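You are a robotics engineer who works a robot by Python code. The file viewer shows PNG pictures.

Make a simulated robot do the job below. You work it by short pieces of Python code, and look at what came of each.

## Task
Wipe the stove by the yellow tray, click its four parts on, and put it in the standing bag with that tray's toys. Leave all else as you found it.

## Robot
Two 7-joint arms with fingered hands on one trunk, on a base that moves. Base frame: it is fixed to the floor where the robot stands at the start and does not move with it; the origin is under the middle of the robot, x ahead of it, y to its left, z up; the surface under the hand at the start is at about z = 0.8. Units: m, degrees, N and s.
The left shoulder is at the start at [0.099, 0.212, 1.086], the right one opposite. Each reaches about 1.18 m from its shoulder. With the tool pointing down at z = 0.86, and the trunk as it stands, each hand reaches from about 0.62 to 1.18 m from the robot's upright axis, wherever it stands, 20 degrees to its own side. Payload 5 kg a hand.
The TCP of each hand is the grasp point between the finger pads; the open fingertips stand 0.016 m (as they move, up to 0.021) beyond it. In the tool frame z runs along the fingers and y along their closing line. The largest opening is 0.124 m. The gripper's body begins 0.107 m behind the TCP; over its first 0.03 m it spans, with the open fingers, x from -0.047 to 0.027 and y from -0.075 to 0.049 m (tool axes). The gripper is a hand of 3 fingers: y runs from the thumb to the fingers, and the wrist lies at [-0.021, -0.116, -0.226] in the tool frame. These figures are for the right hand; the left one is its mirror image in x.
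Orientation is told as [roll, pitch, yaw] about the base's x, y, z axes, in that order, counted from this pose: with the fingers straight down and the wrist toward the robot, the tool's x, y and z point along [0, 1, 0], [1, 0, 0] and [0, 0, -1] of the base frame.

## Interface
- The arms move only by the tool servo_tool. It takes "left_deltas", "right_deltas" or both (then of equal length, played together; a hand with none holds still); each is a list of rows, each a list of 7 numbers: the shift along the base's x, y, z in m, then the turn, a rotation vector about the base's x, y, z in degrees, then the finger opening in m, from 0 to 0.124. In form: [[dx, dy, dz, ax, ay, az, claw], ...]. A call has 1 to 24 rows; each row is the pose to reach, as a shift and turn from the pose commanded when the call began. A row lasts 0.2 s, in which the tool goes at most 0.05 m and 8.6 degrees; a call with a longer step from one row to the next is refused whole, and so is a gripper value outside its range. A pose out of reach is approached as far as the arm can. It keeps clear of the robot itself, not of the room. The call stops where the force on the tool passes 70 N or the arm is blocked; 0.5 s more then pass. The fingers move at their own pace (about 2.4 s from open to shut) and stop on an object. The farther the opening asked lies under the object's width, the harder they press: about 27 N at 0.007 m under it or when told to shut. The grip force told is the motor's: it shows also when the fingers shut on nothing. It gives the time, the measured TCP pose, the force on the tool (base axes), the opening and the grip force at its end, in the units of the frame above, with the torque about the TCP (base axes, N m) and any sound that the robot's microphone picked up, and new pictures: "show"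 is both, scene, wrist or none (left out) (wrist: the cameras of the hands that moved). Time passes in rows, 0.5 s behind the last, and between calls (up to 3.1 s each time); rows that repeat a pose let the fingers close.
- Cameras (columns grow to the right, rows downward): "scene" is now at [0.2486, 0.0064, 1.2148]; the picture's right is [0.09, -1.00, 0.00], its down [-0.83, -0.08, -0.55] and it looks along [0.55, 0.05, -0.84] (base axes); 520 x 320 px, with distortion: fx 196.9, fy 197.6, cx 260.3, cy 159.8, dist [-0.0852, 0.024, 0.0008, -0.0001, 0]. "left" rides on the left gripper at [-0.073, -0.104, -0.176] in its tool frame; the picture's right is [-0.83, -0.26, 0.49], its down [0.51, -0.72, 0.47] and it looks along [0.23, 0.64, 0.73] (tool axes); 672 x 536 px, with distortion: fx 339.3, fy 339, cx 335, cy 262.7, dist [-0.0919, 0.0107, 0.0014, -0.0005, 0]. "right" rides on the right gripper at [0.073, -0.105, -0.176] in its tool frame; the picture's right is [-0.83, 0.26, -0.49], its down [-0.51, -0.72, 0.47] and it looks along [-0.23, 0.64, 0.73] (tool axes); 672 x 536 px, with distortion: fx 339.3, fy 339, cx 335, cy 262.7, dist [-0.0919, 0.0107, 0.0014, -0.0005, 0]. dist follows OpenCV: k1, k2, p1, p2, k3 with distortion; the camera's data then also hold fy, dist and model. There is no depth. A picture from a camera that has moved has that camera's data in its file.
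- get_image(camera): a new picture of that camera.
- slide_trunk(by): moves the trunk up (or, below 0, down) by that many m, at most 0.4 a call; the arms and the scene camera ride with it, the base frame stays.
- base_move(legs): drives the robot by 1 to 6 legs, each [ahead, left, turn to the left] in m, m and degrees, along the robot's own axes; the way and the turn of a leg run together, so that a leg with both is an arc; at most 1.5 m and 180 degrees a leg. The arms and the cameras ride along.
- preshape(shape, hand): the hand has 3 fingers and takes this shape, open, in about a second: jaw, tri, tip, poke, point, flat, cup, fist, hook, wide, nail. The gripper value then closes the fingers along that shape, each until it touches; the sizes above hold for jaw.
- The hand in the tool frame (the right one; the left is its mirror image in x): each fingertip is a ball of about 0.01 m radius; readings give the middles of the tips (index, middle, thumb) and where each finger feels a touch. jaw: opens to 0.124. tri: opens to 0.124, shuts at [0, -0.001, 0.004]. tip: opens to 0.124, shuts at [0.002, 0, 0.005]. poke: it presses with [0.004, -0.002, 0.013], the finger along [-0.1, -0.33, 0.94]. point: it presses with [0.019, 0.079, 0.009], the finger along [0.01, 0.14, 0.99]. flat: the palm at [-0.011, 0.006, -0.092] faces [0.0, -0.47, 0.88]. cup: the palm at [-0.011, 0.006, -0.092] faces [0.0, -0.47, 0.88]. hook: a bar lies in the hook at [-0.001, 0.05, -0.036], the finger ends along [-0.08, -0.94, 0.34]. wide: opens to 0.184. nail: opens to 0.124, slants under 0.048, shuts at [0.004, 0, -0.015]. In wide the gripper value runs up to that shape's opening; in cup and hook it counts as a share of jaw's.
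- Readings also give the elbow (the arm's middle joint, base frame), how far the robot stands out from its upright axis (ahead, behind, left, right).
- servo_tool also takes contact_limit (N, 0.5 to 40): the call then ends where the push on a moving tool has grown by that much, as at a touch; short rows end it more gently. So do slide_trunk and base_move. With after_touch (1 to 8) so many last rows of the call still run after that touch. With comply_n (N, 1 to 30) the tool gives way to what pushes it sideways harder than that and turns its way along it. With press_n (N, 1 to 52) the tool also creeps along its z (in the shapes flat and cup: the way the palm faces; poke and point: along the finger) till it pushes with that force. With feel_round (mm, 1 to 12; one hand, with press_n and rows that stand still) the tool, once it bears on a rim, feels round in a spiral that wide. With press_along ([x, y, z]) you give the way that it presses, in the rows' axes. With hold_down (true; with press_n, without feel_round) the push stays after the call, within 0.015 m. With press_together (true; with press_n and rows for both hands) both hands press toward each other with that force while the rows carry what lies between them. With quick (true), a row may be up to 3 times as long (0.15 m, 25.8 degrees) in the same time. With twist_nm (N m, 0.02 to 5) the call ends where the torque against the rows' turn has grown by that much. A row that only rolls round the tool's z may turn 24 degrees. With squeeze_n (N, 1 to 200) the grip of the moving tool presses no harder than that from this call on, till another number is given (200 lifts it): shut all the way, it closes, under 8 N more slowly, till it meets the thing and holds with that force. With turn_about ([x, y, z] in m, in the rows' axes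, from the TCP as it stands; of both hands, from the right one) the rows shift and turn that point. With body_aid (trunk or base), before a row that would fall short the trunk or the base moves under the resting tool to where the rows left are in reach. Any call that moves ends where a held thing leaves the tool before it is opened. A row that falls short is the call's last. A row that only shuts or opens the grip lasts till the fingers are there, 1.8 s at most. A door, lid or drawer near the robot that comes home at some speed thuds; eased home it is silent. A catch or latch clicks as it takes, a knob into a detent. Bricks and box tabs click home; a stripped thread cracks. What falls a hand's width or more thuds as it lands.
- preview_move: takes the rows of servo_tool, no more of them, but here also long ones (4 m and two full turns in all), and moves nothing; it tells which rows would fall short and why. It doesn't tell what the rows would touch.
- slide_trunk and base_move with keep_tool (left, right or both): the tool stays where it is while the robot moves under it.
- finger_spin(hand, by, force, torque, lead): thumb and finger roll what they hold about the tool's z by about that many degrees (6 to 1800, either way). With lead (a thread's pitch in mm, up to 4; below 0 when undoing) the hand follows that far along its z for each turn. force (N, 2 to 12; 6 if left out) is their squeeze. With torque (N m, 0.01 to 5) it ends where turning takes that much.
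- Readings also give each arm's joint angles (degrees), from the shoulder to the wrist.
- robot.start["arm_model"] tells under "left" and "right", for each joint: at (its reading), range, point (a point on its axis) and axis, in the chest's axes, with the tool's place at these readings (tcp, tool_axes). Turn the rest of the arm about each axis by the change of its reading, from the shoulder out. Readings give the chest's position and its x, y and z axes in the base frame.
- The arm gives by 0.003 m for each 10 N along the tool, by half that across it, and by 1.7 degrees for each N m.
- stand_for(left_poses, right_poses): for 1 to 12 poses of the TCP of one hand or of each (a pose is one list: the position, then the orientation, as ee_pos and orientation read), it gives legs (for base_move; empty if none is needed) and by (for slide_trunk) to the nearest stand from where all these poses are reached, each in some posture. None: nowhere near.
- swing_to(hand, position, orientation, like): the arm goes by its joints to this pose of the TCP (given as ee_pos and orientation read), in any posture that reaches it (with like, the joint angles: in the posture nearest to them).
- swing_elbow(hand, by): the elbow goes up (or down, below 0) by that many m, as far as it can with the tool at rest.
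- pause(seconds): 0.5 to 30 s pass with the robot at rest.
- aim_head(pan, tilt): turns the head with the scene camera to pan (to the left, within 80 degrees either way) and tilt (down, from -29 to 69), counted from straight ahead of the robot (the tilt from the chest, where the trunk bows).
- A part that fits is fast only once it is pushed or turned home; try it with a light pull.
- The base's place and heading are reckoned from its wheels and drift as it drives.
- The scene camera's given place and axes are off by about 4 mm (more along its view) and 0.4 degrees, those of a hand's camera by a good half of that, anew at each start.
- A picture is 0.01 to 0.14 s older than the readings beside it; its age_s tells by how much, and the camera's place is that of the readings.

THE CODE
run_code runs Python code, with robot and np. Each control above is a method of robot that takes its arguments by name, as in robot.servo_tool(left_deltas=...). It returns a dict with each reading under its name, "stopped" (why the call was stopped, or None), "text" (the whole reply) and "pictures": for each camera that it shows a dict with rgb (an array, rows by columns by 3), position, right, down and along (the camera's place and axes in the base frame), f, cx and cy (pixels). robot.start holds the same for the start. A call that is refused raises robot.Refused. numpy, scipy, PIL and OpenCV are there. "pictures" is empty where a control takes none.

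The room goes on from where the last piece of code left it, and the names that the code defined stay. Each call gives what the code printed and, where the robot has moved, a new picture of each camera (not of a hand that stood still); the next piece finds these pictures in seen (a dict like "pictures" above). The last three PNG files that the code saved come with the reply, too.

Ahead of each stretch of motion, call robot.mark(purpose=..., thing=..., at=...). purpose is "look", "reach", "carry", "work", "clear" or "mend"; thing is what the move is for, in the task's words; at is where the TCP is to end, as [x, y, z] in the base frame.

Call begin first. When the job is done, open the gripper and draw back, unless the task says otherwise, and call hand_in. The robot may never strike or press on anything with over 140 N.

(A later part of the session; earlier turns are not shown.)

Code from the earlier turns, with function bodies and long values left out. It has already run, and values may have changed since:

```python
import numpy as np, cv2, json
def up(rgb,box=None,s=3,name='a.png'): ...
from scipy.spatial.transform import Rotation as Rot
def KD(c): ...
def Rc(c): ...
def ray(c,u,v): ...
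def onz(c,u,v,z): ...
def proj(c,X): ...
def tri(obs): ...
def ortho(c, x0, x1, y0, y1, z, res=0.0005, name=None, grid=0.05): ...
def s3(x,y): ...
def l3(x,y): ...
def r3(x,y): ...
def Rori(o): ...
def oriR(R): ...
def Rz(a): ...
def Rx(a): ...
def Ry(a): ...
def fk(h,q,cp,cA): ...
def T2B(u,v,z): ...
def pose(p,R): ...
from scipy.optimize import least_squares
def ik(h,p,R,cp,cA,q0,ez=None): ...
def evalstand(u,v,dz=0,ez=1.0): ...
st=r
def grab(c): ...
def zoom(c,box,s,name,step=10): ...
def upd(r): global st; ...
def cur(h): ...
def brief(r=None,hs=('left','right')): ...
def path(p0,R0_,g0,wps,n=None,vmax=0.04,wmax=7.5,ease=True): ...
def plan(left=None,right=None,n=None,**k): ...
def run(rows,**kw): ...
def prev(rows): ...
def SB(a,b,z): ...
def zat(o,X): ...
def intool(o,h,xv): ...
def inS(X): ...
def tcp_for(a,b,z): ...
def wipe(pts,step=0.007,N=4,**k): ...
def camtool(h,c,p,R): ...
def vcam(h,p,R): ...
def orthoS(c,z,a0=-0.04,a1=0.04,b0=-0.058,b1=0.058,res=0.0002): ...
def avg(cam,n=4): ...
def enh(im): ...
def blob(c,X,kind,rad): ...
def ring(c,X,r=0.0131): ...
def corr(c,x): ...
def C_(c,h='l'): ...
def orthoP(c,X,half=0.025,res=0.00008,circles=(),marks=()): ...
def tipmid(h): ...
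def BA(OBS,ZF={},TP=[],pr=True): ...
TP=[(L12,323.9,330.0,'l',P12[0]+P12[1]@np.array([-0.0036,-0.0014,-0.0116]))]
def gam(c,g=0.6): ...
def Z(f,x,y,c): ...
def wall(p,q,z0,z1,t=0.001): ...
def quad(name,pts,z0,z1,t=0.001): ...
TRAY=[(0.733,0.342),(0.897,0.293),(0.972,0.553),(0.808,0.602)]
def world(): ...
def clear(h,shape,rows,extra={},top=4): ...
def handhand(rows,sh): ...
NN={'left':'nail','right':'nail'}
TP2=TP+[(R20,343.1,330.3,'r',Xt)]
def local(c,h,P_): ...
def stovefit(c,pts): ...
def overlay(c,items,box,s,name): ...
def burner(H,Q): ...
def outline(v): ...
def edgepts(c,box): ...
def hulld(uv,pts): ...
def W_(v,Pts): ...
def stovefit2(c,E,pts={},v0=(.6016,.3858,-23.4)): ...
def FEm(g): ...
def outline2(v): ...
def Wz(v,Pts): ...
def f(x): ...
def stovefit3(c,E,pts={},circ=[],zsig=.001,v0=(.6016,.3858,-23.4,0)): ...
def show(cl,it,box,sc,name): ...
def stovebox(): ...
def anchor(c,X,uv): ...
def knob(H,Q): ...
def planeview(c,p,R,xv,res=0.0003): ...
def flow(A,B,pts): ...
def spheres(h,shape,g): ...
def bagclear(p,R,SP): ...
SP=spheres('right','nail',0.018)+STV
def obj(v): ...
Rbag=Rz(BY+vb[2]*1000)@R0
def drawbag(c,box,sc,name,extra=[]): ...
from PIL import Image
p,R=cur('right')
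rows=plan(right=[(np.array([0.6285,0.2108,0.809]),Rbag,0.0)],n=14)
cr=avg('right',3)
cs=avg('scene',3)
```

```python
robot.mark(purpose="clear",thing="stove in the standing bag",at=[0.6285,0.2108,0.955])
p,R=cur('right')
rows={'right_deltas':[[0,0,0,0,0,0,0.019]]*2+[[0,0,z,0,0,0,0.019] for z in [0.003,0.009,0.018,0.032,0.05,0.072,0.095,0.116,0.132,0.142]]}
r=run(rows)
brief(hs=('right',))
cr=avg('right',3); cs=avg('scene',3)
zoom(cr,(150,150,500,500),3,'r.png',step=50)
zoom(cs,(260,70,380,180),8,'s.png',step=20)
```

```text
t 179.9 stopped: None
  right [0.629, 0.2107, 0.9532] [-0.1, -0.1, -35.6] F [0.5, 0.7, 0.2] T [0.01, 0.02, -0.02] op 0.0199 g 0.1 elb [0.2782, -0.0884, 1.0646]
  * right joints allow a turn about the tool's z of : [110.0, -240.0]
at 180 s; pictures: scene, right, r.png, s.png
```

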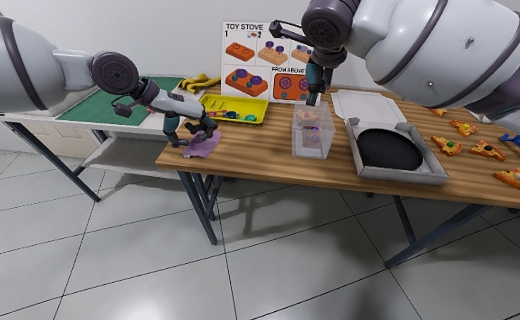

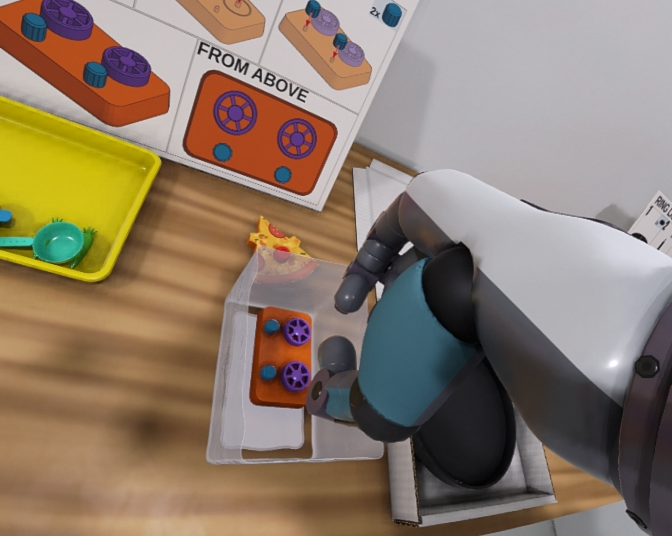

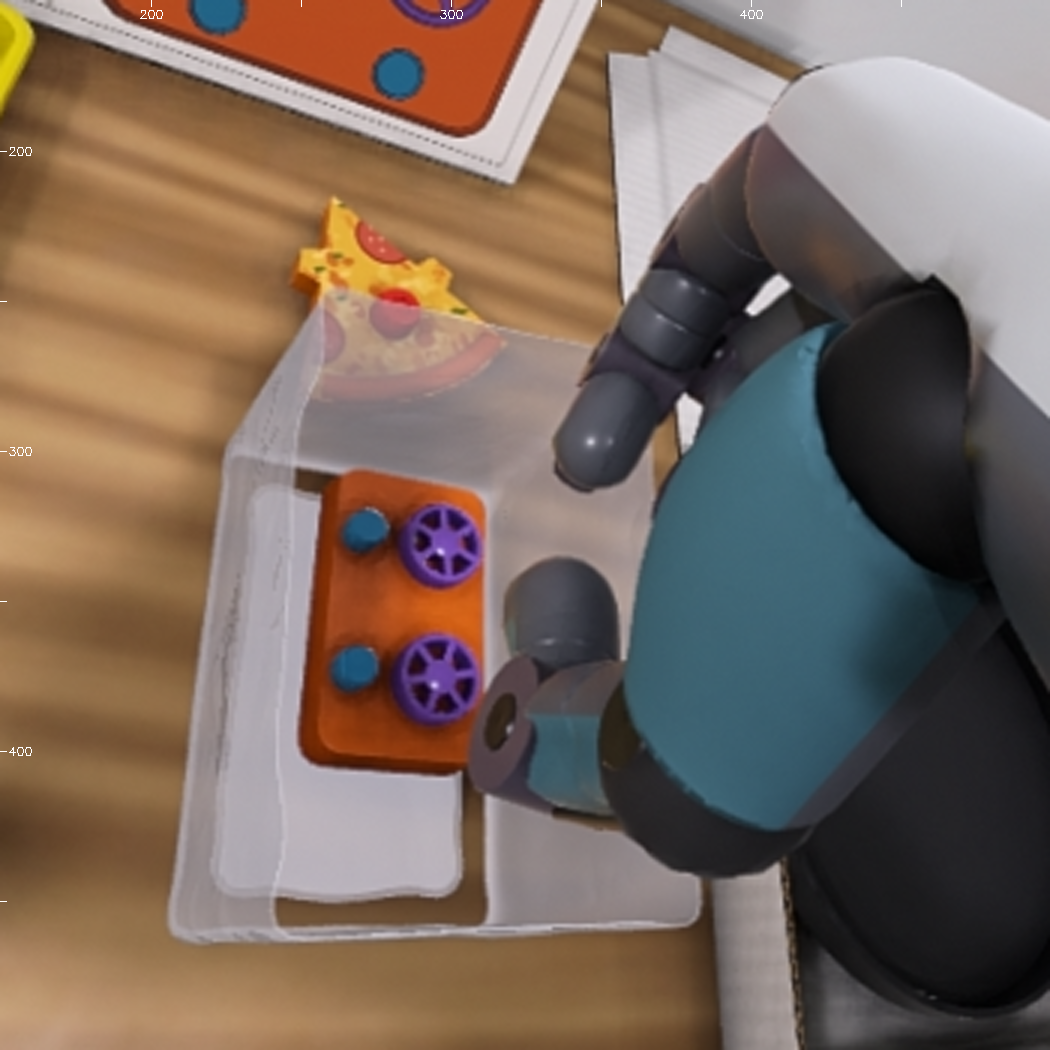

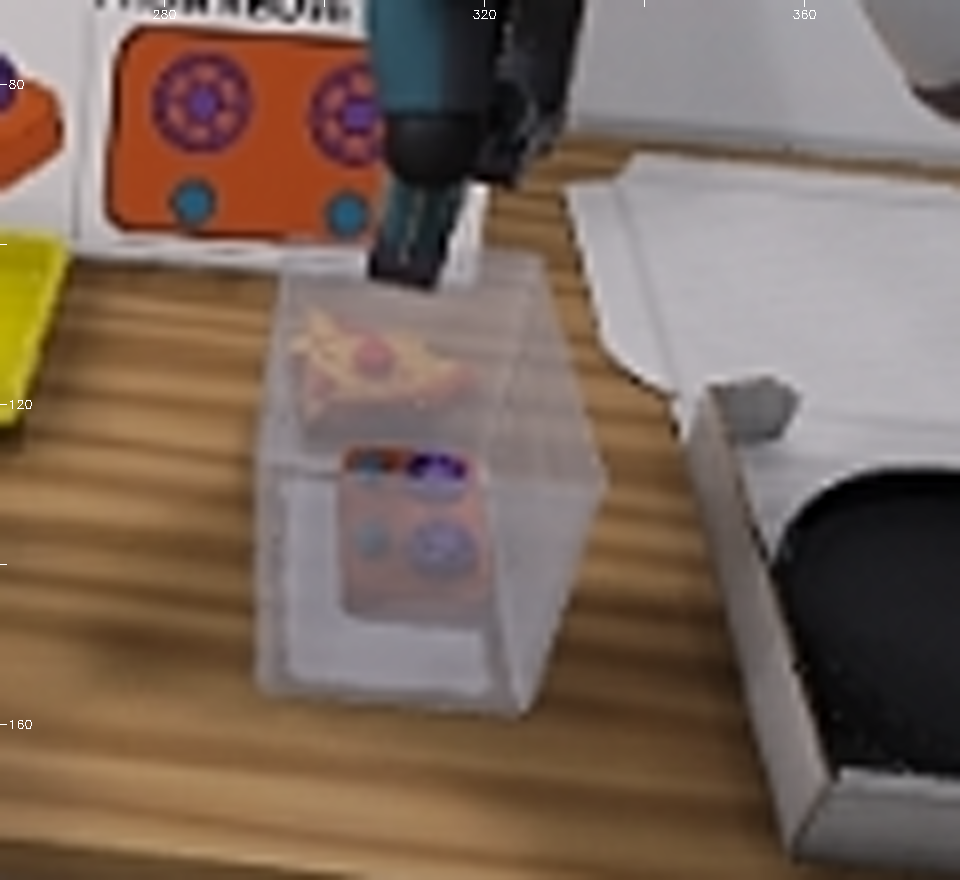

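```python
cl=avg('left',5); cr=avg('right',5); cs=avg('scene',6)
cl0,cr0,cs0=cl,cr,cs
Pl0=cur('left'); Pr0=cur('right')
Image.fromarray(cl['rgb']).resize((1344,1072),Image.LANCZOS).save('l.png')
zoom(cr,(0,150,170,300),7,'r.png',step=20)
zoom(cs,(190,85,280,135),14,'s.png',step=10)
```

```text
at 180 s; pictures: l.png, r.png, s.png
```

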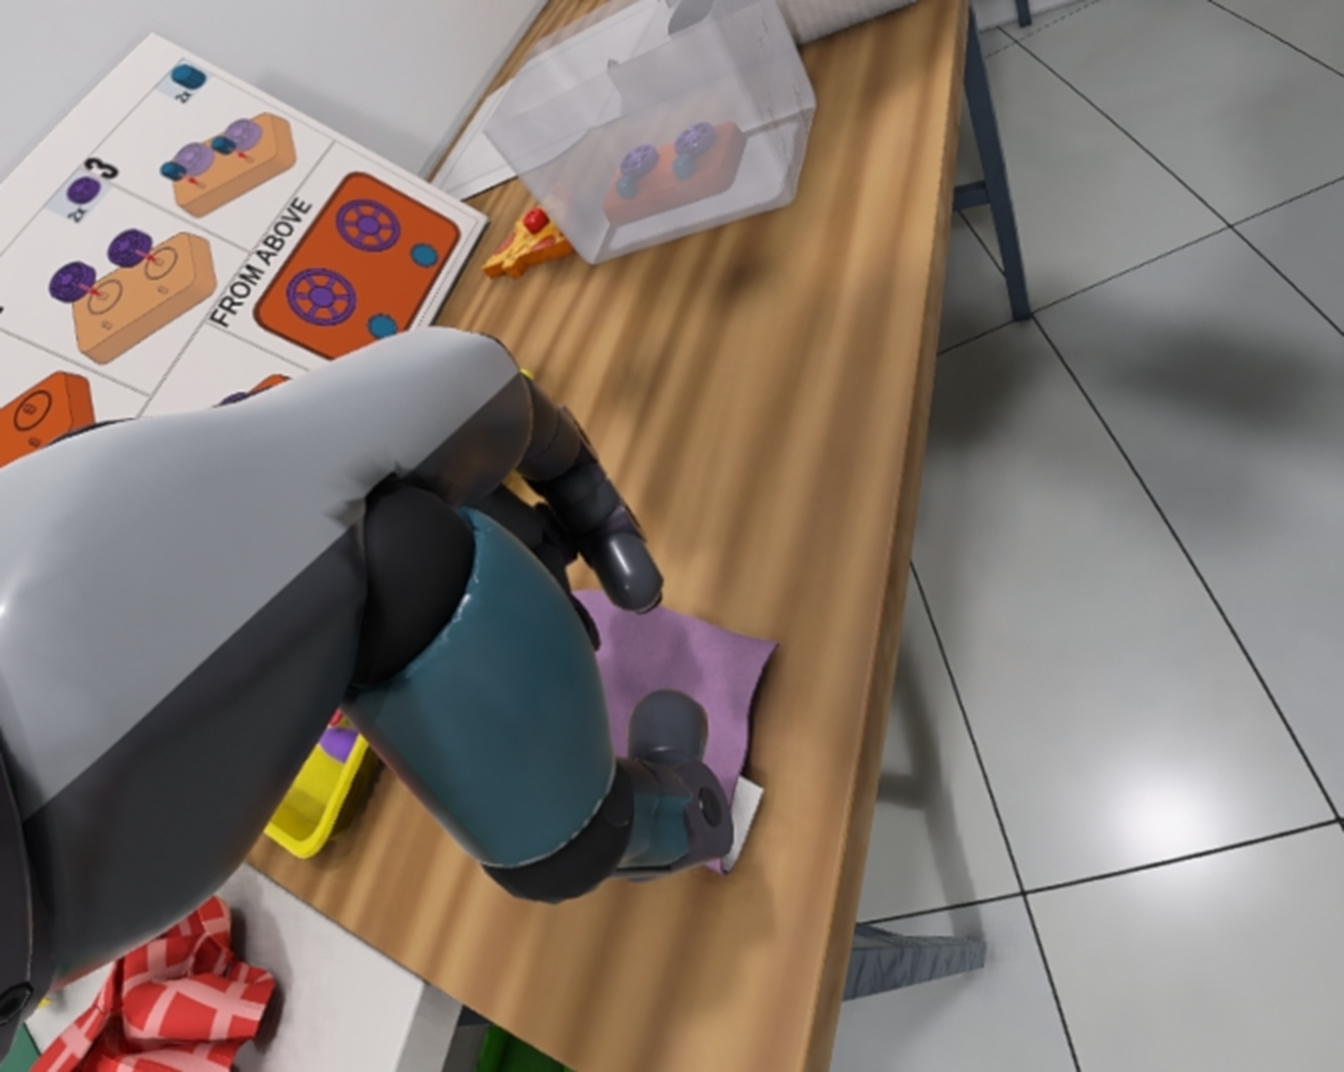

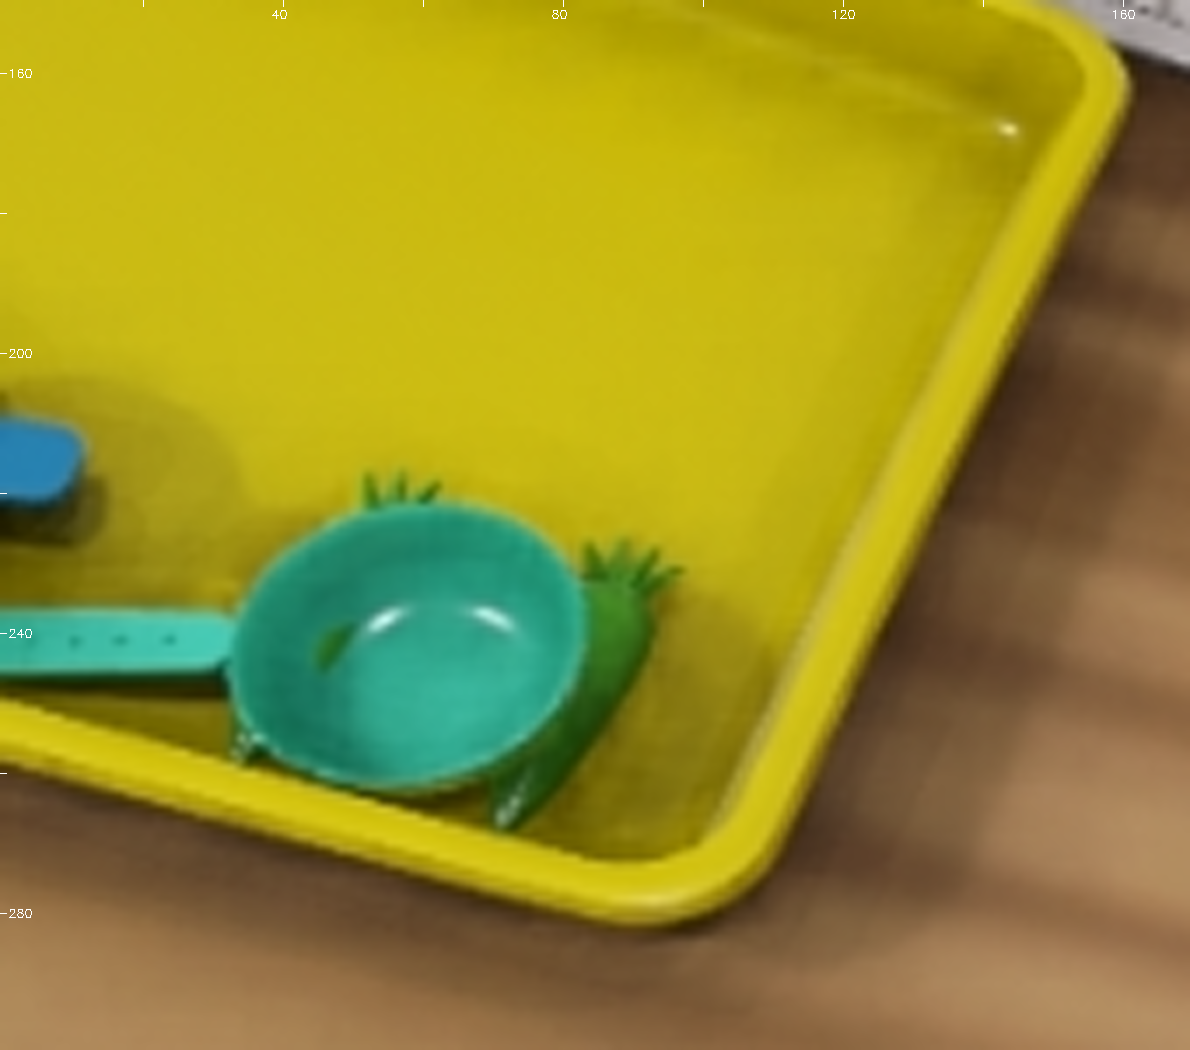

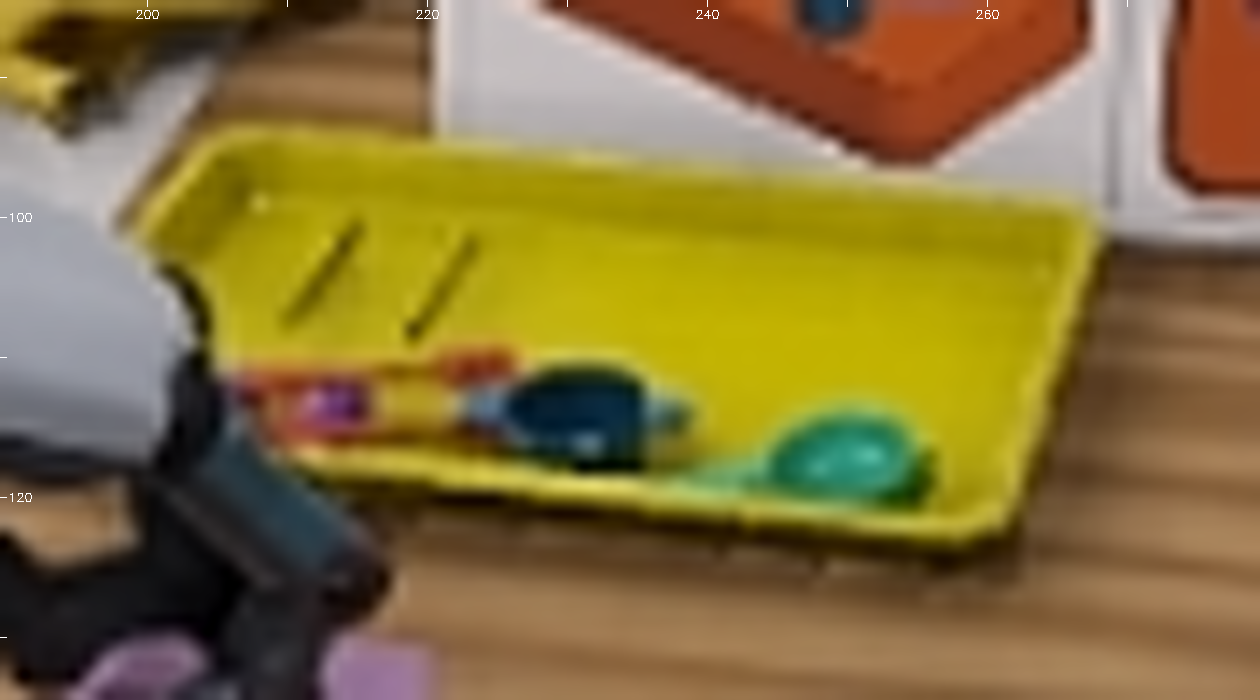

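```python
np.set_printoptions(precision=4,suppress=True,linewidth=150)
print(NN)
for sh,g in [('nail',0.0),('nail',0.02),('nail',0.045),('tip',0.0),('tip',0.02),('tip',0.06),('jaw',0.0),('jaw',0.06)]:
    try:
        S=spheres('right',sh,g)
        print(sh,g); print(np.array(S) if not isinstance(S,tuple) else S)
    except Exception as e: print(sh,g,e)
print(TRAY)
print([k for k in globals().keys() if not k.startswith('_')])
```

```text
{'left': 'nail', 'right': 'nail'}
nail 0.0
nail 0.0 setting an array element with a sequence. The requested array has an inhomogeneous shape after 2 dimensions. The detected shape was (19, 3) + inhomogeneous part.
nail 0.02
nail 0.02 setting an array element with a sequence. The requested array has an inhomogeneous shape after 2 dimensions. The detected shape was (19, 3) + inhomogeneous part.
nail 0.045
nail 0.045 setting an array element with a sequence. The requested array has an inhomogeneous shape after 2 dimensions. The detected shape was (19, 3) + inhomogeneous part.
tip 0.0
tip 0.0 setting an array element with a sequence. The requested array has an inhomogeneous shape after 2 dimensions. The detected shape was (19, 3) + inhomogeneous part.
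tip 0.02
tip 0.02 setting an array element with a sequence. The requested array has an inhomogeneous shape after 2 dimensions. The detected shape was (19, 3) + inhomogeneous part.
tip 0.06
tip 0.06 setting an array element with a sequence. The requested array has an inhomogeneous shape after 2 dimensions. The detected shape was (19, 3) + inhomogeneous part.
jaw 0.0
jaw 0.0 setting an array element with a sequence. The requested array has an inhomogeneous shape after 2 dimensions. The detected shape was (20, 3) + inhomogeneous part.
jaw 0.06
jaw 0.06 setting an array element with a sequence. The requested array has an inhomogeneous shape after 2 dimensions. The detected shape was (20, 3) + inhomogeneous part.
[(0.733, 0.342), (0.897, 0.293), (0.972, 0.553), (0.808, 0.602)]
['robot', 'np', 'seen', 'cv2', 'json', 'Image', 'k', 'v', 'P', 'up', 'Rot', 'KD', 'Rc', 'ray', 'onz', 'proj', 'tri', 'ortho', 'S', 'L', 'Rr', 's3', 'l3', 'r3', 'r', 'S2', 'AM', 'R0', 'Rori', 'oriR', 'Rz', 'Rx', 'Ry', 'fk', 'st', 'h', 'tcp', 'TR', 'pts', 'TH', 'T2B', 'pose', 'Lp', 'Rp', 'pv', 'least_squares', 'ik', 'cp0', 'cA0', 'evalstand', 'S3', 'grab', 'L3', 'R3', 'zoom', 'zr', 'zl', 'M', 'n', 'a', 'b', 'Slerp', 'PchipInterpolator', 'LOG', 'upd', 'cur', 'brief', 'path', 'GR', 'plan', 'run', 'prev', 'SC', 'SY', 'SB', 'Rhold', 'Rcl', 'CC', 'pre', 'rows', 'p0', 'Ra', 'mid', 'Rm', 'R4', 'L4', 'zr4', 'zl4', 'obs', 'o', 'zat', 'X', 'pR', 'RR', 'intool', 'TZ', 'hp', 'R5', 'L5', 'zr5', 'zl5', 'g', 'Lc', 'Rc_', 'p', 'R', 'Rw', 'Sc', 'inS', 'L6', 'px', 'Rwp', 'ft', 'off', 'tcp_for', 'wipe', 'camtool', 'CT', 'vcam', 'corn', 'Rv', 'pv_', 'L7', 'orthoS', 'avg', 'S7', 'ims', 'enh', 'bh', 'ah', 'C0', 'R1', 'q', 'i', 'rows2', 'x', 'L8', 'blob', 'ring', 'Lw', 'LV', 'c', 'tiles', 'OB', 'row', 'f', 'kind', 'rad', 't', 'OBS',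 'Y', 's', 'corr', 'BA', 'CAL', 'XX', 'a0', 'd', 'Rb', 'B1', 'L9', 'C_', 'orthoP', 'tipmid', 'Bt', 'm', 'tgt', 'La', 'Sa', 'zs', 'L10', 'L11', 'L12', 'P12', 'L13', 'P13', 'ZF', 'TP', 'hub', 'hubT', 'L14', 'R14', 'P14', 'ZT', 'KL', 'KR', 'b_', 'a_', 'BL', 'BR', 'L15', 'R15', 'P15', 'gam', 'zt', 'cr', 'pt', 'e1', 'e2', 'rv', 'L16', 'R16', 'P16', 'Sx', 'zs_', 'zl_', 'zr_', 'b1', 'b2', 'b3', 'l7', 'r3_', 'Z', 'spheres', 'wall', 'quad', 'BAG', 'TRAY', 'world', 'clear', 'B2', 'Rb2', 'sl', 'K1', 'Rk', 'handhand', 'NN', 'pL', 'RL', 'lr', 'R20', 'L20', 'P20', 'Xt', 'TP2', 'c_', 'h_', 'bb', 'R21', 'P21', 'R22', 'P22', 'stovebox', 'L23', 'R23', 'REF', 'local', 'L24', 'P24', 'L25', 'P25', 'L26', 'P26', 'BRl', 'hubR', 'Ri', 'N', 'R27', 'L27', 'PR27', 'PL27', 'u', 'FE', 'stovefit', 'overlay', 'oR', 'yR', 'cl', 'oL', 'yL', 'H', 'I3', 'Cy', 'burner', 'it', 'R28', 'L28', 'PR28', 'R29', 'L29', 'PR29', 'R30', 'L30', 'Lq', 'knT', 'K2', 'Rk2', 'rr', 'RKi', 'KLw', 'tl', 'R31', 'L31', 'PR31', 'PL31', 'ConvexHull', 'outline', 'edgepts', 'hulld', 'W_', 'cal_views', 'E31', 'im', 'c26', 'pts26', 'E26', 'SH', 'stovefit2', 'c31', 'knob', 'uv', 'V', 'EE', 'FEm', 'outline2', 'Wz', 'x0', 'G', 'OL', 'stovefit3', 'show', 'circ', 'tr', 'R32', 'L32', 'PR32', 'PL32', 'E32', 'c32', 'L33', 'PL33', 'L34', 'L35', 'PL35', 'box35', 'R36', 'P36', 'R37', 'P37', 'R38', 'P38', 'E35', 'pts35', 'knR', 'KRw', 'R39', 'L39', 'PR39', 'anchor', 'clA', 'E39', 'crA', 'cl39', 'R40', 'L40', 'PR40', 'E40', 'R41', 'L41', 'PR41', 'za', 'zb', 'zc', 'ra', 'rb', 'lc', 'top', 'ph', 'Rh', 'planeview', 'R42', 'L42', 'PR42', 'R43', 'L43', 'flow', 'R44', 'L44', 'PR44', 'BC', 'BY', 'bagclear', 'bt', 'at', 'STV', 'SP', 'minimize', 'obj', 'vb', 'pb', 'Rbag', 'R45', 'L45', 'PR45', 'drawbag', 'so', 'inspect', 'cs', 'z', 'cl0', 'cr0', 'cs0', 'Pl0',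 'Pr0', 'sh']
at 180 s; pictures: none, as the robot has not moved
```

```python
for sh,g in [('nail',0.0),('nail',0.045),('tip',0.0),('tip',0.06),('jaw',0.06)]:
    print(sh,g)
    for s_ in spheres('right',sh,g): print('  ',s_)
print(st['right_fingertips'], st['left_fingertips'])
print(TP, TP2)
cr=C_(cr0,'r')
ortho(cr,0.70,0.92,0.28,0.46,0.82,res=0.0002,name='o.png',grid=0.02)
```

```text
097]), 0.015, 'mMCP')
   (array([ 0.008,  0.   , -0.122]), 0.02, 'palm')
   (array([-0.026,  0.   , -0.122]), 0.021, 'palm')
   (array([ 0.005, -0.04 , -0.143]), 0.024, 'palm2')
   (array([-0.028, -0.04 , -0.143]), 0.024, 'palm2')
   (array([-0.012, -0.075, -0.165]), 0.04, 'heel')
   (array([-0.02 , -0.09 , -0.195]), 0.046, 'cuff')
   (array([-0.021, -0.116, -0.226]), 0.062, 'wrist')
   (array([ 0.073, -0.105, -0.176]), 0.022, 'cam')
tip 0.0
   (array([ 0.    , -0.0105,  0.004 ]), 0.012, 'ttip')
   (array([ 0.    , -0.0275, -0.022 ]), 0.014, 'tIP')
   (array([ 0.    , -0.0444, -0.066 ]), 0.017, 'tMCP')
   (array([ 0.   , -0.043, -0.1  ]), 0.02, 'tbase')
   (array([0.003 , 0.0105, 0.004 ]), 0.0115, 'itip')
   (array([ 0.003 ,  0.0245, -0.015 ]), 0.0125, 'iDIP')
   (array([ 0.0095,  0.0465, -0.044 ]), 0.0135, 'iPIP')
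   (array([ 0.016,  0.036, -0.097]), 0.015, 'iMCP')
   (array([-0.016,  0.033, -0.033]), 0.0145, 'mPIP')
   (array([-0.014, -0.003, -0.045]), 0.013, 'mDIP')
   (array([-0.023,  0.036, -0.097]), 0.015, 'mMCP')
   (array([ 0.008,  0.   , -0.122]), 0.02, 'palm')
   (array([-0.026,  0.   , -0.122]), 0.021, 'palm')
   (array([ 0.005, -0.04 , -0.143]), 0.024, 'palm2')
   (array([-0.028, -0.04 , -0.143]), 0.024, 'palm2')
   (array([-0.012, -0.075, -0.165]), 0.04, 'heel')
   (array([-0.02 , -0.09 , -0.195]), 0.046, 'cuff')
   (array([-0.021, -0.116, -0.226]), 0.062, 'wrist')
   (array([ 0.073, -0.105, -0.176]), 0.022, 'cam')
tip 0.06
   (array([ 0.    , -0.0405,  0.004 ]), 0.012, 'ttip')
   (array([ 0.    , -0.0507, -0.022 ]), 0.014, 'tIP')
   (array([ 0.    , -0.0495, -0.066 ]), 0.017, 'tMCP')
   (array([ 0.   , -0.043, -0.1  ]), 0.02, 'tbase')
   (array([0.003 , 0.0405, 0.004 ]), 0.0115, 'itip')
   (array([ 0.003 ,  0.0477, -0.015 ]), 0.0125, 'iDIP')
   (array([ 0.0095,  0.0591, -0.044 ]), 0.0135, 'iPIP')
   (array([ 0.016,  0.036, -0.097]), 0.015, 'iMCP')
   (array([-0.016,  0.033, -0.033]), 0.0145, 'mPIP')
   (array([-0.014, -0.003, -0.045]), 0.013, 'mDIP')
   (array([-0.023,  0.036, -0.097]), 0.015, 'mMCP')
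   (array([ 0.008,  0.   , -0.122]), 0.02, 'palm')
   (array([-0.026,  0.   , -0.122]), 0.021, 'palm')
   (array([ 0.005, -0.04 , -0.143]), 0.024, 'palm2')
   (array([-0.028, -0.04 , -0.143]), 0.024, 'palm2')
   (array([-0.012, -0.075, -0.165]), 0.04, 'heel')
   (array([-0.02 , -0.09 , -0.195]), 0.046, 'cuff')
   (array([-0.021, -0.116, -0.226]), 0.062, 'wrist')
   (array([ 0.073, -0.105, -0.176]), 0.022, 'cam')
jaw 0.06
   (array([ 0.    , -0.0405,  0.004 ]), 0.012, 'ttip')
   (array([ 0.    , -0.0507, -0.022 ]), 0.014, 'tIP')
   (array([ 0.    , -0.0495, -0.066 ]), 0.017, 'tMCP')
   (array([ 0.   , -0.043, -0.1  ]), 0.02, 'tbase')
   (array([0.008 , 0.0405, 0.004 ]), 0.0115, 'itip')
   (array([ 0.008 ,  0.0477, -0.015 ]), 0.0125, 'iDIP')
   (array([ 0.012 ,  0.0591, -0.044 ]), 0.0135, 'iPIP')
   (array([ 0.016,  0.036, -0.097]), 0.015, 'iMCP')
   (array([-0.016 ,  0.0405,  0.004 ]), 0.0115, 'mtip')
   (array([-0.016 ,  0.0477, -0.015 ]), 0.0125, 'mDIP')
   (array([-0.0195,  0.0591, -0.044 ]), 0.0135, 'mPIP')
   (array([-0.023,  0.036, -0.097]), 0.015, 'mMCP')
   (array([ 0.008,  0.   , -0.122]), 0.02, 'palm')
   (array([-0.026,  0.   , -0.122]), 0.021, 'palm')
   (array([ 0.005, -0.04 , -0.143]), 0.024, 'palm2')
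   (array([-0.028, -0.04 , -0.143]), 0.024, 'palm2')
   (array([-0.012, -0.075, -0.165]), 0.04, 'heel')
   (array([-0.02 , -0.09 , -0.195]), 0.046, 'cuff')
   (array([-0.021, -0.116, -0.226]), 0.062, 'wrist')
   (array([ 0.073, -0.105, -0.176]), 0.022, 'cam')
[[0.0047, 0.0199, -0.0137], [-0.0125, -0.0043, -0.0567], [0.0029, -0.0201, -0.016]] [[-0.0032, 0.0248, -0.0154], [0.0132, -0.0042, -0.057], [-0.0031, -0.0254, -0.0162]]
[({'position': array([0.6921, 0.5755, 0.9721]), 'right': array([-0.6602,  0.5652, -0.4945]), 'down': array([ 0.7501,  0.4634, -0.4719]), 'along': array([-0.0376, -0.6825, -0.7299]), 'f': 339.3, 'cx': 335.0, 'cy': 262.7, 'fy': 339.0, 'dist': array([-0.0919,  0.0107,  0.0014, -0.0005,  0.    ]), 'model': 'radial', 'age_s': 0.042, 'rgb': array([[[175, 171, 175],
        [174, 170, 173],
        [171, 168, 171],
        ...,
        [123, 118, 123],
        [133, 132, 138],
        [127, 128, 134]],

       [[173, 170, 173],
        [173, 169, 173],
        [173, 169, 173],
        ...,
        [133, 129, 134],
        [129, 129, 135],
        [125, 127, 133]],

       [[173, 170, 173],
        [175, 171, 175],
        [173, 169, 174],
        ...,
        [134, 132, 137],
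        [129, 130, 136],
        [129, 131, 137]],

       ...,

       [[156,  79,  40],
        [149,  67,  31],
        [153,  66,  33],
        ...,
        [191, 153, 114],
        [190, 151, 112],
        [190, 151, 112]],

       [[151,  66,  32],
        [152,  65,  32],
        [153,  65,  32],
        ...,
        [192, 153, 113],
        [191, 152, 113],
        [191, 152, 113]],

       [[153,  63,  32],
        [154,  66,  33],
        [154,  65,  33],
        ...,
        [192, 153, 113],
        [192, 153, 113],
        [191, 151, 112]]], shape=(536, 672, 3), dtype=uint8)}, 323.9, 330.0, 'l', array([0.715 , 0.4519, 0.8073]))] [({'position': array([0.6921, 0.5755, 0.9721]), 'right': array([-0.6602,  0.5652, -0.4945]), 'down': array([ 0.7501,  0.4634, -0.4719]), 'along': array([-0.0376, -0.6825, -0.7299]), 'f': 339.3, 'cx': 335.0, 'cy': 262.7, 'fy': 339.0, 'dist': array([-0.0919,  0.0107,  0.0014, -0.0005,  0.    ]), 'model': 'radial', 'age_s': 0.042, 'rgb': array([[[175, 171, 175],
        [174, 170, 173],
        [171, 168, 171],
        ...,
        [123, 118, 123],
        [133, 132, 138],
        [127, 128, 134]],

       [[173, 170, 173],
        [173, 169, 173],
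        [173, 169, 173],
        ...,
        [133, 129, 134],
        [129, 129, 135],
        [125, 127, 133]],

       [[173, 170, 173],
        [175, 171, 175],
        [173, 169, 174],
        ...,
        [134, 132, 137],
        [129, 130, 136],
        [129, 131, 137]],

       ...,

       [[156,  79,  40],
        [149,  67,  31],
        [153,  66,  33],
        ...,
        [191, 153, 114],
        [190, 151, 112],
        [190, 151, 112]],

       [[151,  66,  32],
        [152,  65,  32],
        [153,  65,  32],
        ...,
        [192, 153, 113],
        [191, 152, 113],
        [191, 152, 113]],

       [[153,  63,  32],
        [154,  66,  33],
        [154,  65,  33],
        ...,
        [192, 153, 113],
        [192, 153, 113],
        [191, 151, 112]]], shape=(536, 672, 3), dtype=uint8)}, 323.9, 330.0, 'l', array([0.715 , 0.4519, 0.8073])), ({'position': array([0.4446, 0.2341, 0.9989]), 'right': array([-0.0203, -0.8713,  0.4903]), 'down': array([-0.8478, -0.245 , -0.4703]), 'along': array([ 0.5298, -0.4252, -0.7338]), 'f': 339.3, 'cx': 335.0, 'cy': 262.7, 'fy': 339.0, 'dist': array([-0.0919,  0.0107,  0.0014, -0.0005,  0.    ]), 'model': 'radial', 'age_s': 0.032, 'rgb': array([[[116,  87,  44],
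        [114,  84,  42],
        [112,  82,  40],
        ...,
        [178, 177, 182],
        [178, 177, 182],
        [178, 176, 182]],

       [[120,  90,  46],
        [116,  87,  44],
        [114,  85,  42],
        ...,
        [178, 177, 182],
        [178, 177, 182],
        [178, 177, 181]],

       [[124,  93,  48],
        [120,  91,  46],
        [118,  88,  46],
        ...,
        [178, 177, 182],
        [178, 178, 182],
        [178, 176, 182]],

       ...,

       [[171, 171, 173],
        [172, 172, 174],
        [172, 172, 174],
        ...,
        [ 46,  43,  48],
        [ 46,  42,  48],
        [ 47,  44,  48]],

       [[171, 171, 173],
        [170, 170, 172],
        [172, 172, 174],
        ...,
        [ 46,  42,  48],
        [ 46,  42,  48],
        [ 47,  42,  48]],

       [[171, 170, 172],
        [171, 171, 172],
        [172, 171, 173],
        ...,
        [ 46,  43,  48],
        [ 46,  42,  48],
        [ 46,  41,  48]]], shape=(536, 672, 3), dtype=uint8)}, 343.1, 330.3, 'r', array([0.5208, 0.1338, 0.8329]))]
at 180 s; pictures: o.png
```

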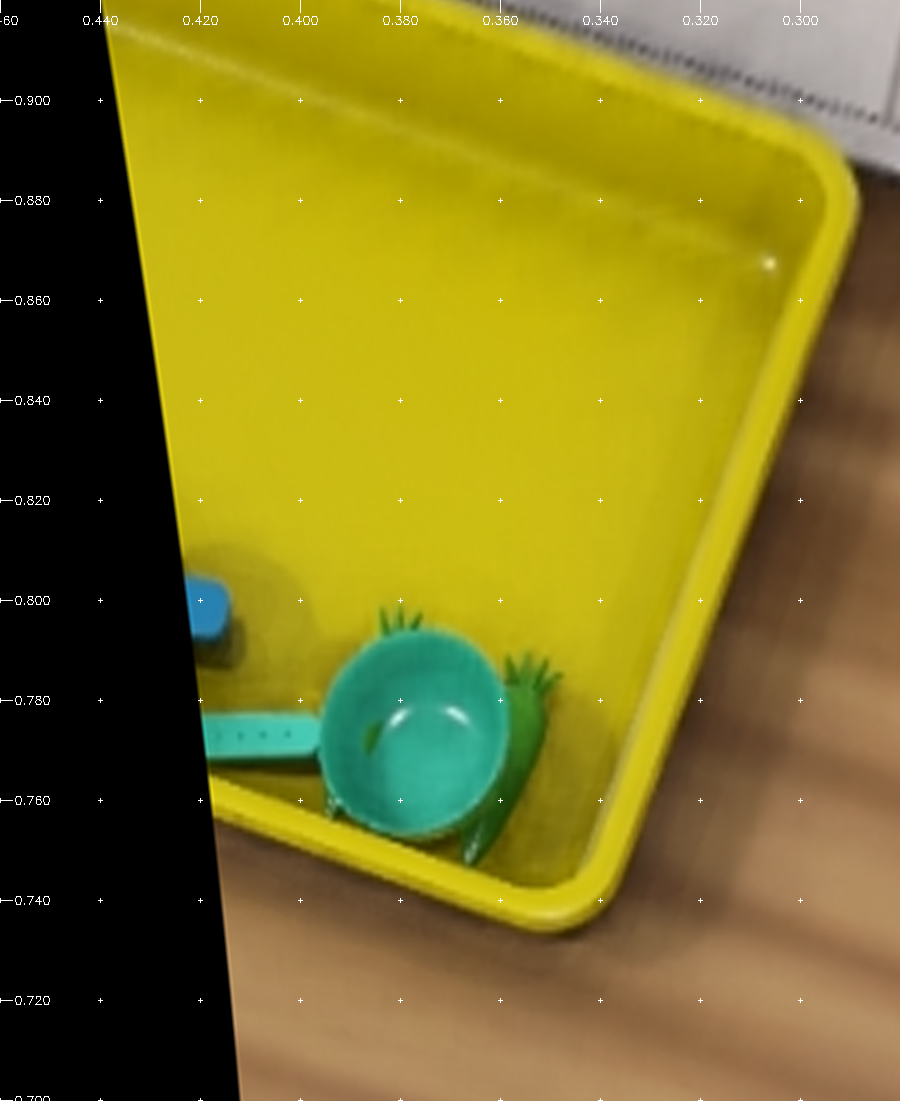

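```python
Rt=Rori([0,0,-17]); Rl=Rori([0,0,-35])
rows=plan(left=[(np.array([0.605,0.62,0.905]),Rori([0,0,-58]),0.03),(np.array([0.61,0.74,0.93]),Rl,0.03)],
          right=[(np.array([0.71,0.30,0.94]),Rori([0,0,-26]),0.024),(np.array([0.780,0.372,0.868]),Rt,0.03)],n=11)
prev(rows)
print(clear('right','nail',rows)); print(clear('left','nail',rows)); print(handhand(rows,NN))
vc=vcam('left',np.array([0.61,0.74,0.93]),Rl)
for X in [(0.773,0.377,0.815),(0.82,0.54,0.81),(0.63,0.2,0.85)]: print(proj(vc,np.array(X)))
```

```text
11 rows: every row is in reach
left fingertips at the last pose, as now bent (base frame): [[0.628, 0.722, 0.946], [0.614, 0.753, 0.988], [0.587, 0.752, 0.947]]
right fingertips at the last pose, as now bent (base frame): [[0.8, 0.371, 0.882], [0.772, 0.361, 0.925], [0.762, 0.381, 0.884]]
right clearance [('bag3', (0.0395, 'itip', 2)), ('bag2', (0.0458, 'itip', 3)), ('tray3', (0.0503, 'ttip', 10)), ('bag0', (0.0602, 'tIP', 0))]
None
left clearance [('tray3', (0.1283, 'mPIP', 0)), ('tray2', (0.1679, 'mPIP', 0)), ('tray0', (0.1821, 'iPIP', 0)), ('bag3', (0.219, 'iPIP', 0))]
None
hand-hand (0.1793, 'iMCP', 'cam', 4)
None
[[429.5354  88.1554]]
[[348.5566 173.0169]]
[[577.1295 -26.0614]]
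at 180 s; pictures: scene
```

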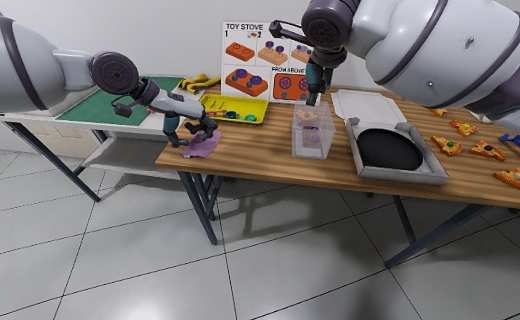

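```python
robot.mark(purpose="reach",thing="toy frying pan in the yellow tray",at=[0.780,0.372,0.868])
r=run(rows)
brief()
R50=avg('right',5); L50=avg('left',5); PR50=cur('right'); PL50=cur('left')
z50=zoom(R50,(100,220,400,440),4,'r.png',step=20)
zl50=zoom(L50,(300,40,500,220),6,'l.png',step=20)
```

```text
t 182.4 stopped: None
  left [0.6102, 0.7405, 0.9319] [-0.1, -0.2, -35.0] F [-0.2, 1.0, -0.1] T [0.02, -0.02, 0.0] op 0.0304 g 0.1 elb [0.2231, 1.1288, 1.0445]
  right [0.7801, 0.3715, 0.8689] [-0.2, 0.2, -17.1] F [0.6, 0.8, -0.1] T [-0.02, -0.05, 0.0] op 0.0282 g 0.0 elb [0.3768, 0.0509, 1.0327]
  * left joints allow a turn about the tool's z of : [190.0, -140.0]
  * right joints allow a turn about the tool's z of : [110.0, -150.0]
at 182 s; pictures: scene, right, left, r.png, l.png
```

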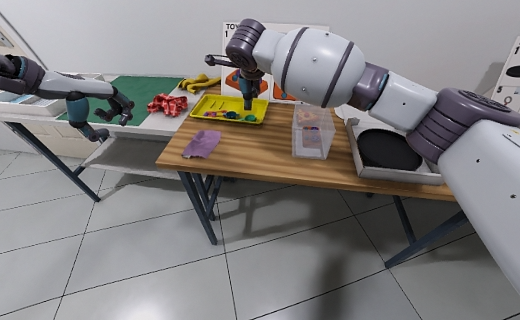

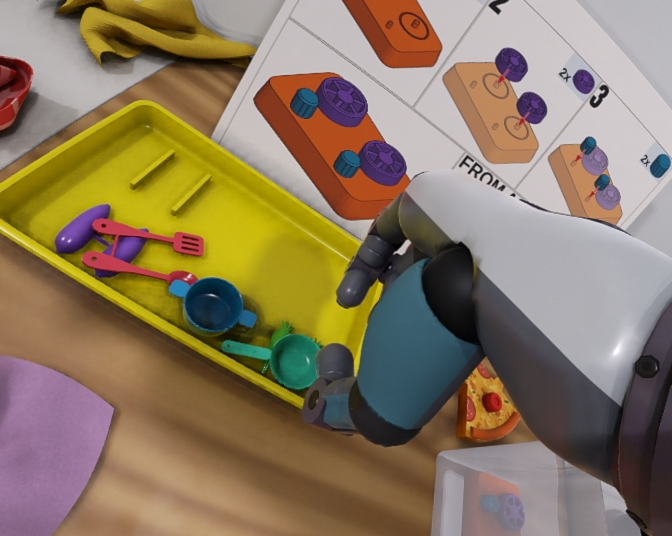

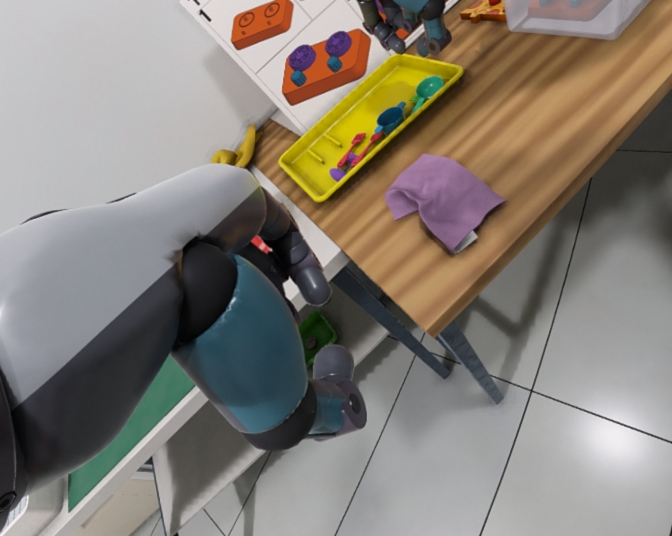

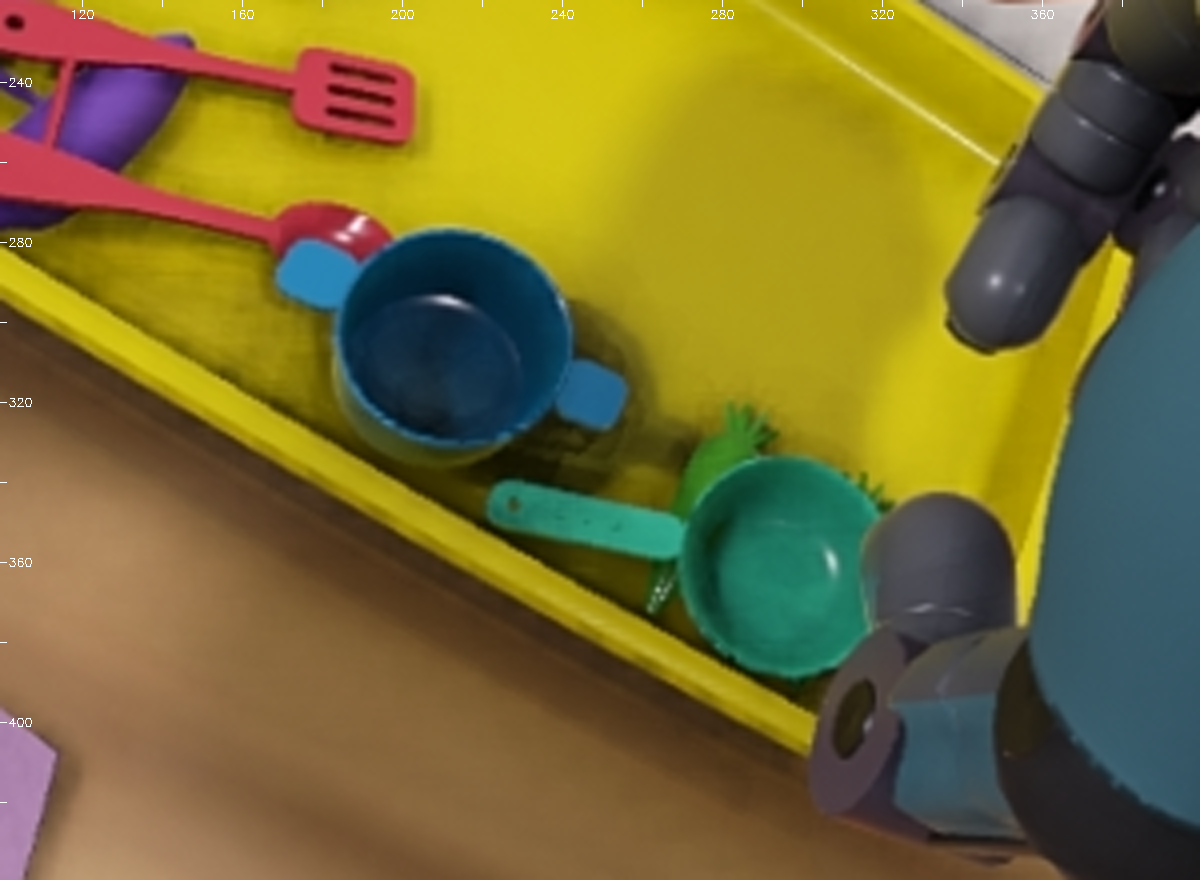

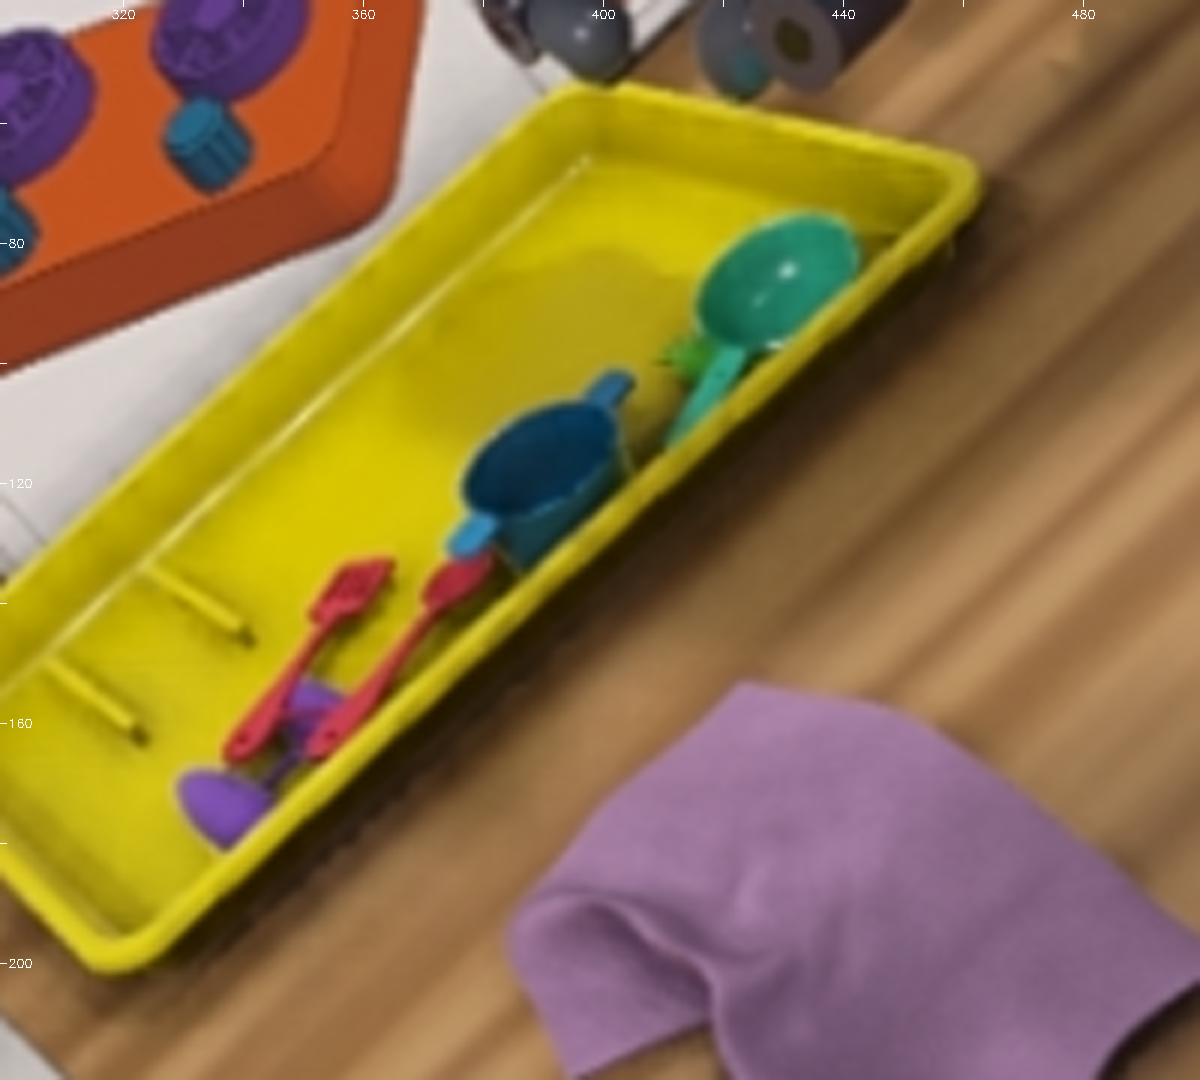

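```python
def px_(o,s,pts): return np.array([[o[0]+(x+.5)/s-.5,o[1]+(y+.5)/s-.5] for x,y in pts])
cA=C_(cr0,'r'); cB=C_(R50,'r'); cL=C_(L50,'l')
def circ3(x,n=200):
    c=x[:3]; Rm_=Rot.from_rotvec([x[3],x[4],0]).as_matrix(); t=np.linspace(0,2*np.pi,n)
    return c+x[5]*(np.c_[np.cos(t),np.sin(t),0*t]@Rm_.T)
def fitcirc(views,x0):
    def res(x):
        o=[]
        C=circ3(x,720)
        for k,(c,uv,w) in enumerate(views):
            q=proj(c,C)
            if w<1: q=q+x[6:8]
            o+=[w*np.min(np.linalg.norm(q-u,axis=1)) for u in uv]
        return np.r_[o,x[6:8]*0.3]
    s=least_squares(res,np.r_[x0,0,0],x_scale=[.001]*3+[.05,.05,.001,1,1],diff_step=None)
    return s.x,np.round(s.fun,2)
vA=px_((0,150),7,[(440,501),(587,615),(390,790),(228,670),(290,548),(540,535),(530,735),(280,760)])
vB=px_((100,220),4,[(780,456),(680,565),(790,678),(705,490),(715,645),(860,490),(850,655)])
vL=px_((300,40),6,[(810,213),(860,255),(830,315),(760,348),(697,305),(730,245)])
xp,f_=fitcirc([(cA,vA,1),(cB,vB,1),(cL,vL,.7)],[0.775,0.377,0.82,0,0,0.02]); print(xp,f_)
vBp=px_((100,220),4,[(450,228),(572,335),(450,447),(335,340),(368,262),(540,262),(540,410),(370,418)])
vLp=px_((300,40),6,[(570,401),(620,435),(590,485),(510,515),(461,485),(500,428)])
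xq,f_=fitcirc([(cB,vBp,1),(cL,vLp,1)],[0.80,0.45,0.825,0,0,0.02]); print(xq,f_)
# handle hole, lugs
def T(*o): return tri([(c,*px_(or_,s,[(x,y)])[0]) for c,or_,s,x,y in o])
A_=lambda x,y:(cA,(0,150),7,x,y); B_=lambda x,y:(cB,(100,220),4,x,y); L_=lambda x,y:(cL,(300,40),6,x,y)
print('handle root',T(A_(228,645),B_(680,537)),T(A_(228,645),B_(680,537),L_(735,352)))
print('lugR',T(A_(45,460),B_(598,397)),T(B_(594,395),L_(612,388)))
print('lugL',T(B_(315,273),L_(474,535)))
print('spat centre',T(B_(358,95),L_(350,588)))
print('leaf L',T(A_(400,490),B_(745,418)))
print('tip L',T(A_(240,760),B_(652,612)))
ortho(cB,0.72,0.90,0.32,0.60,0.815,res=0.00025,name='o.png',grid=0.02)
z50b=zoom(R50,(30,180,230,330),6,'r.png',step=20)
```

```text
[ 0.7733  0.3781  0.8184 -0.1949 -0.0457  0.0202  1.2451 -0.361 ] [ 1.21  0.56  0.93  0.89  0.76  1.04  0.52  1.43  0.88  0.56  1.32  0.31  1.01  1.7   0.26  0.29  0.02  0.1   0.4   0.14  0.03  0.37 -0.11]
[ 0.7987  0.4456  0.8256  0.0066 -0.0885  0.0195  0.      0.    ] [0.12 0.42 0.59 0.36 0.21 0.91 1.06 0.72 0.1  1.07 0.19 1.08 1.34 0.88 0.   0.  ]
handle root (array([0.7759, 0.398 , 0.8133]), [0.0006, 0.0006]) (array([0.7748, 0.3977, 0.8146]), [0.0009, 0.001, 0.0012])
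lugR (array([0.7968, 0.4181, 0.8205]), [0.0013, 0.0013]) (array([0.7935, 0.4196, 0.8234]), [0.0011, 0.0011])
lugL (array([0.8026, 0.4696, 0.8254]), [0.0014, 0.0014])
spat centre (array([0.8512, 0.4712, 0.8066]), [0.0006, 0.0006])
leaf L (array([0.8068, 0.383 , 0.8019]), [0.0011, 0.0011])
tip L (array([0.7653, 0.3978, 0.8023]), [0.0012, 0.0012])
at 182 s; pictures: o.png, r.png
```

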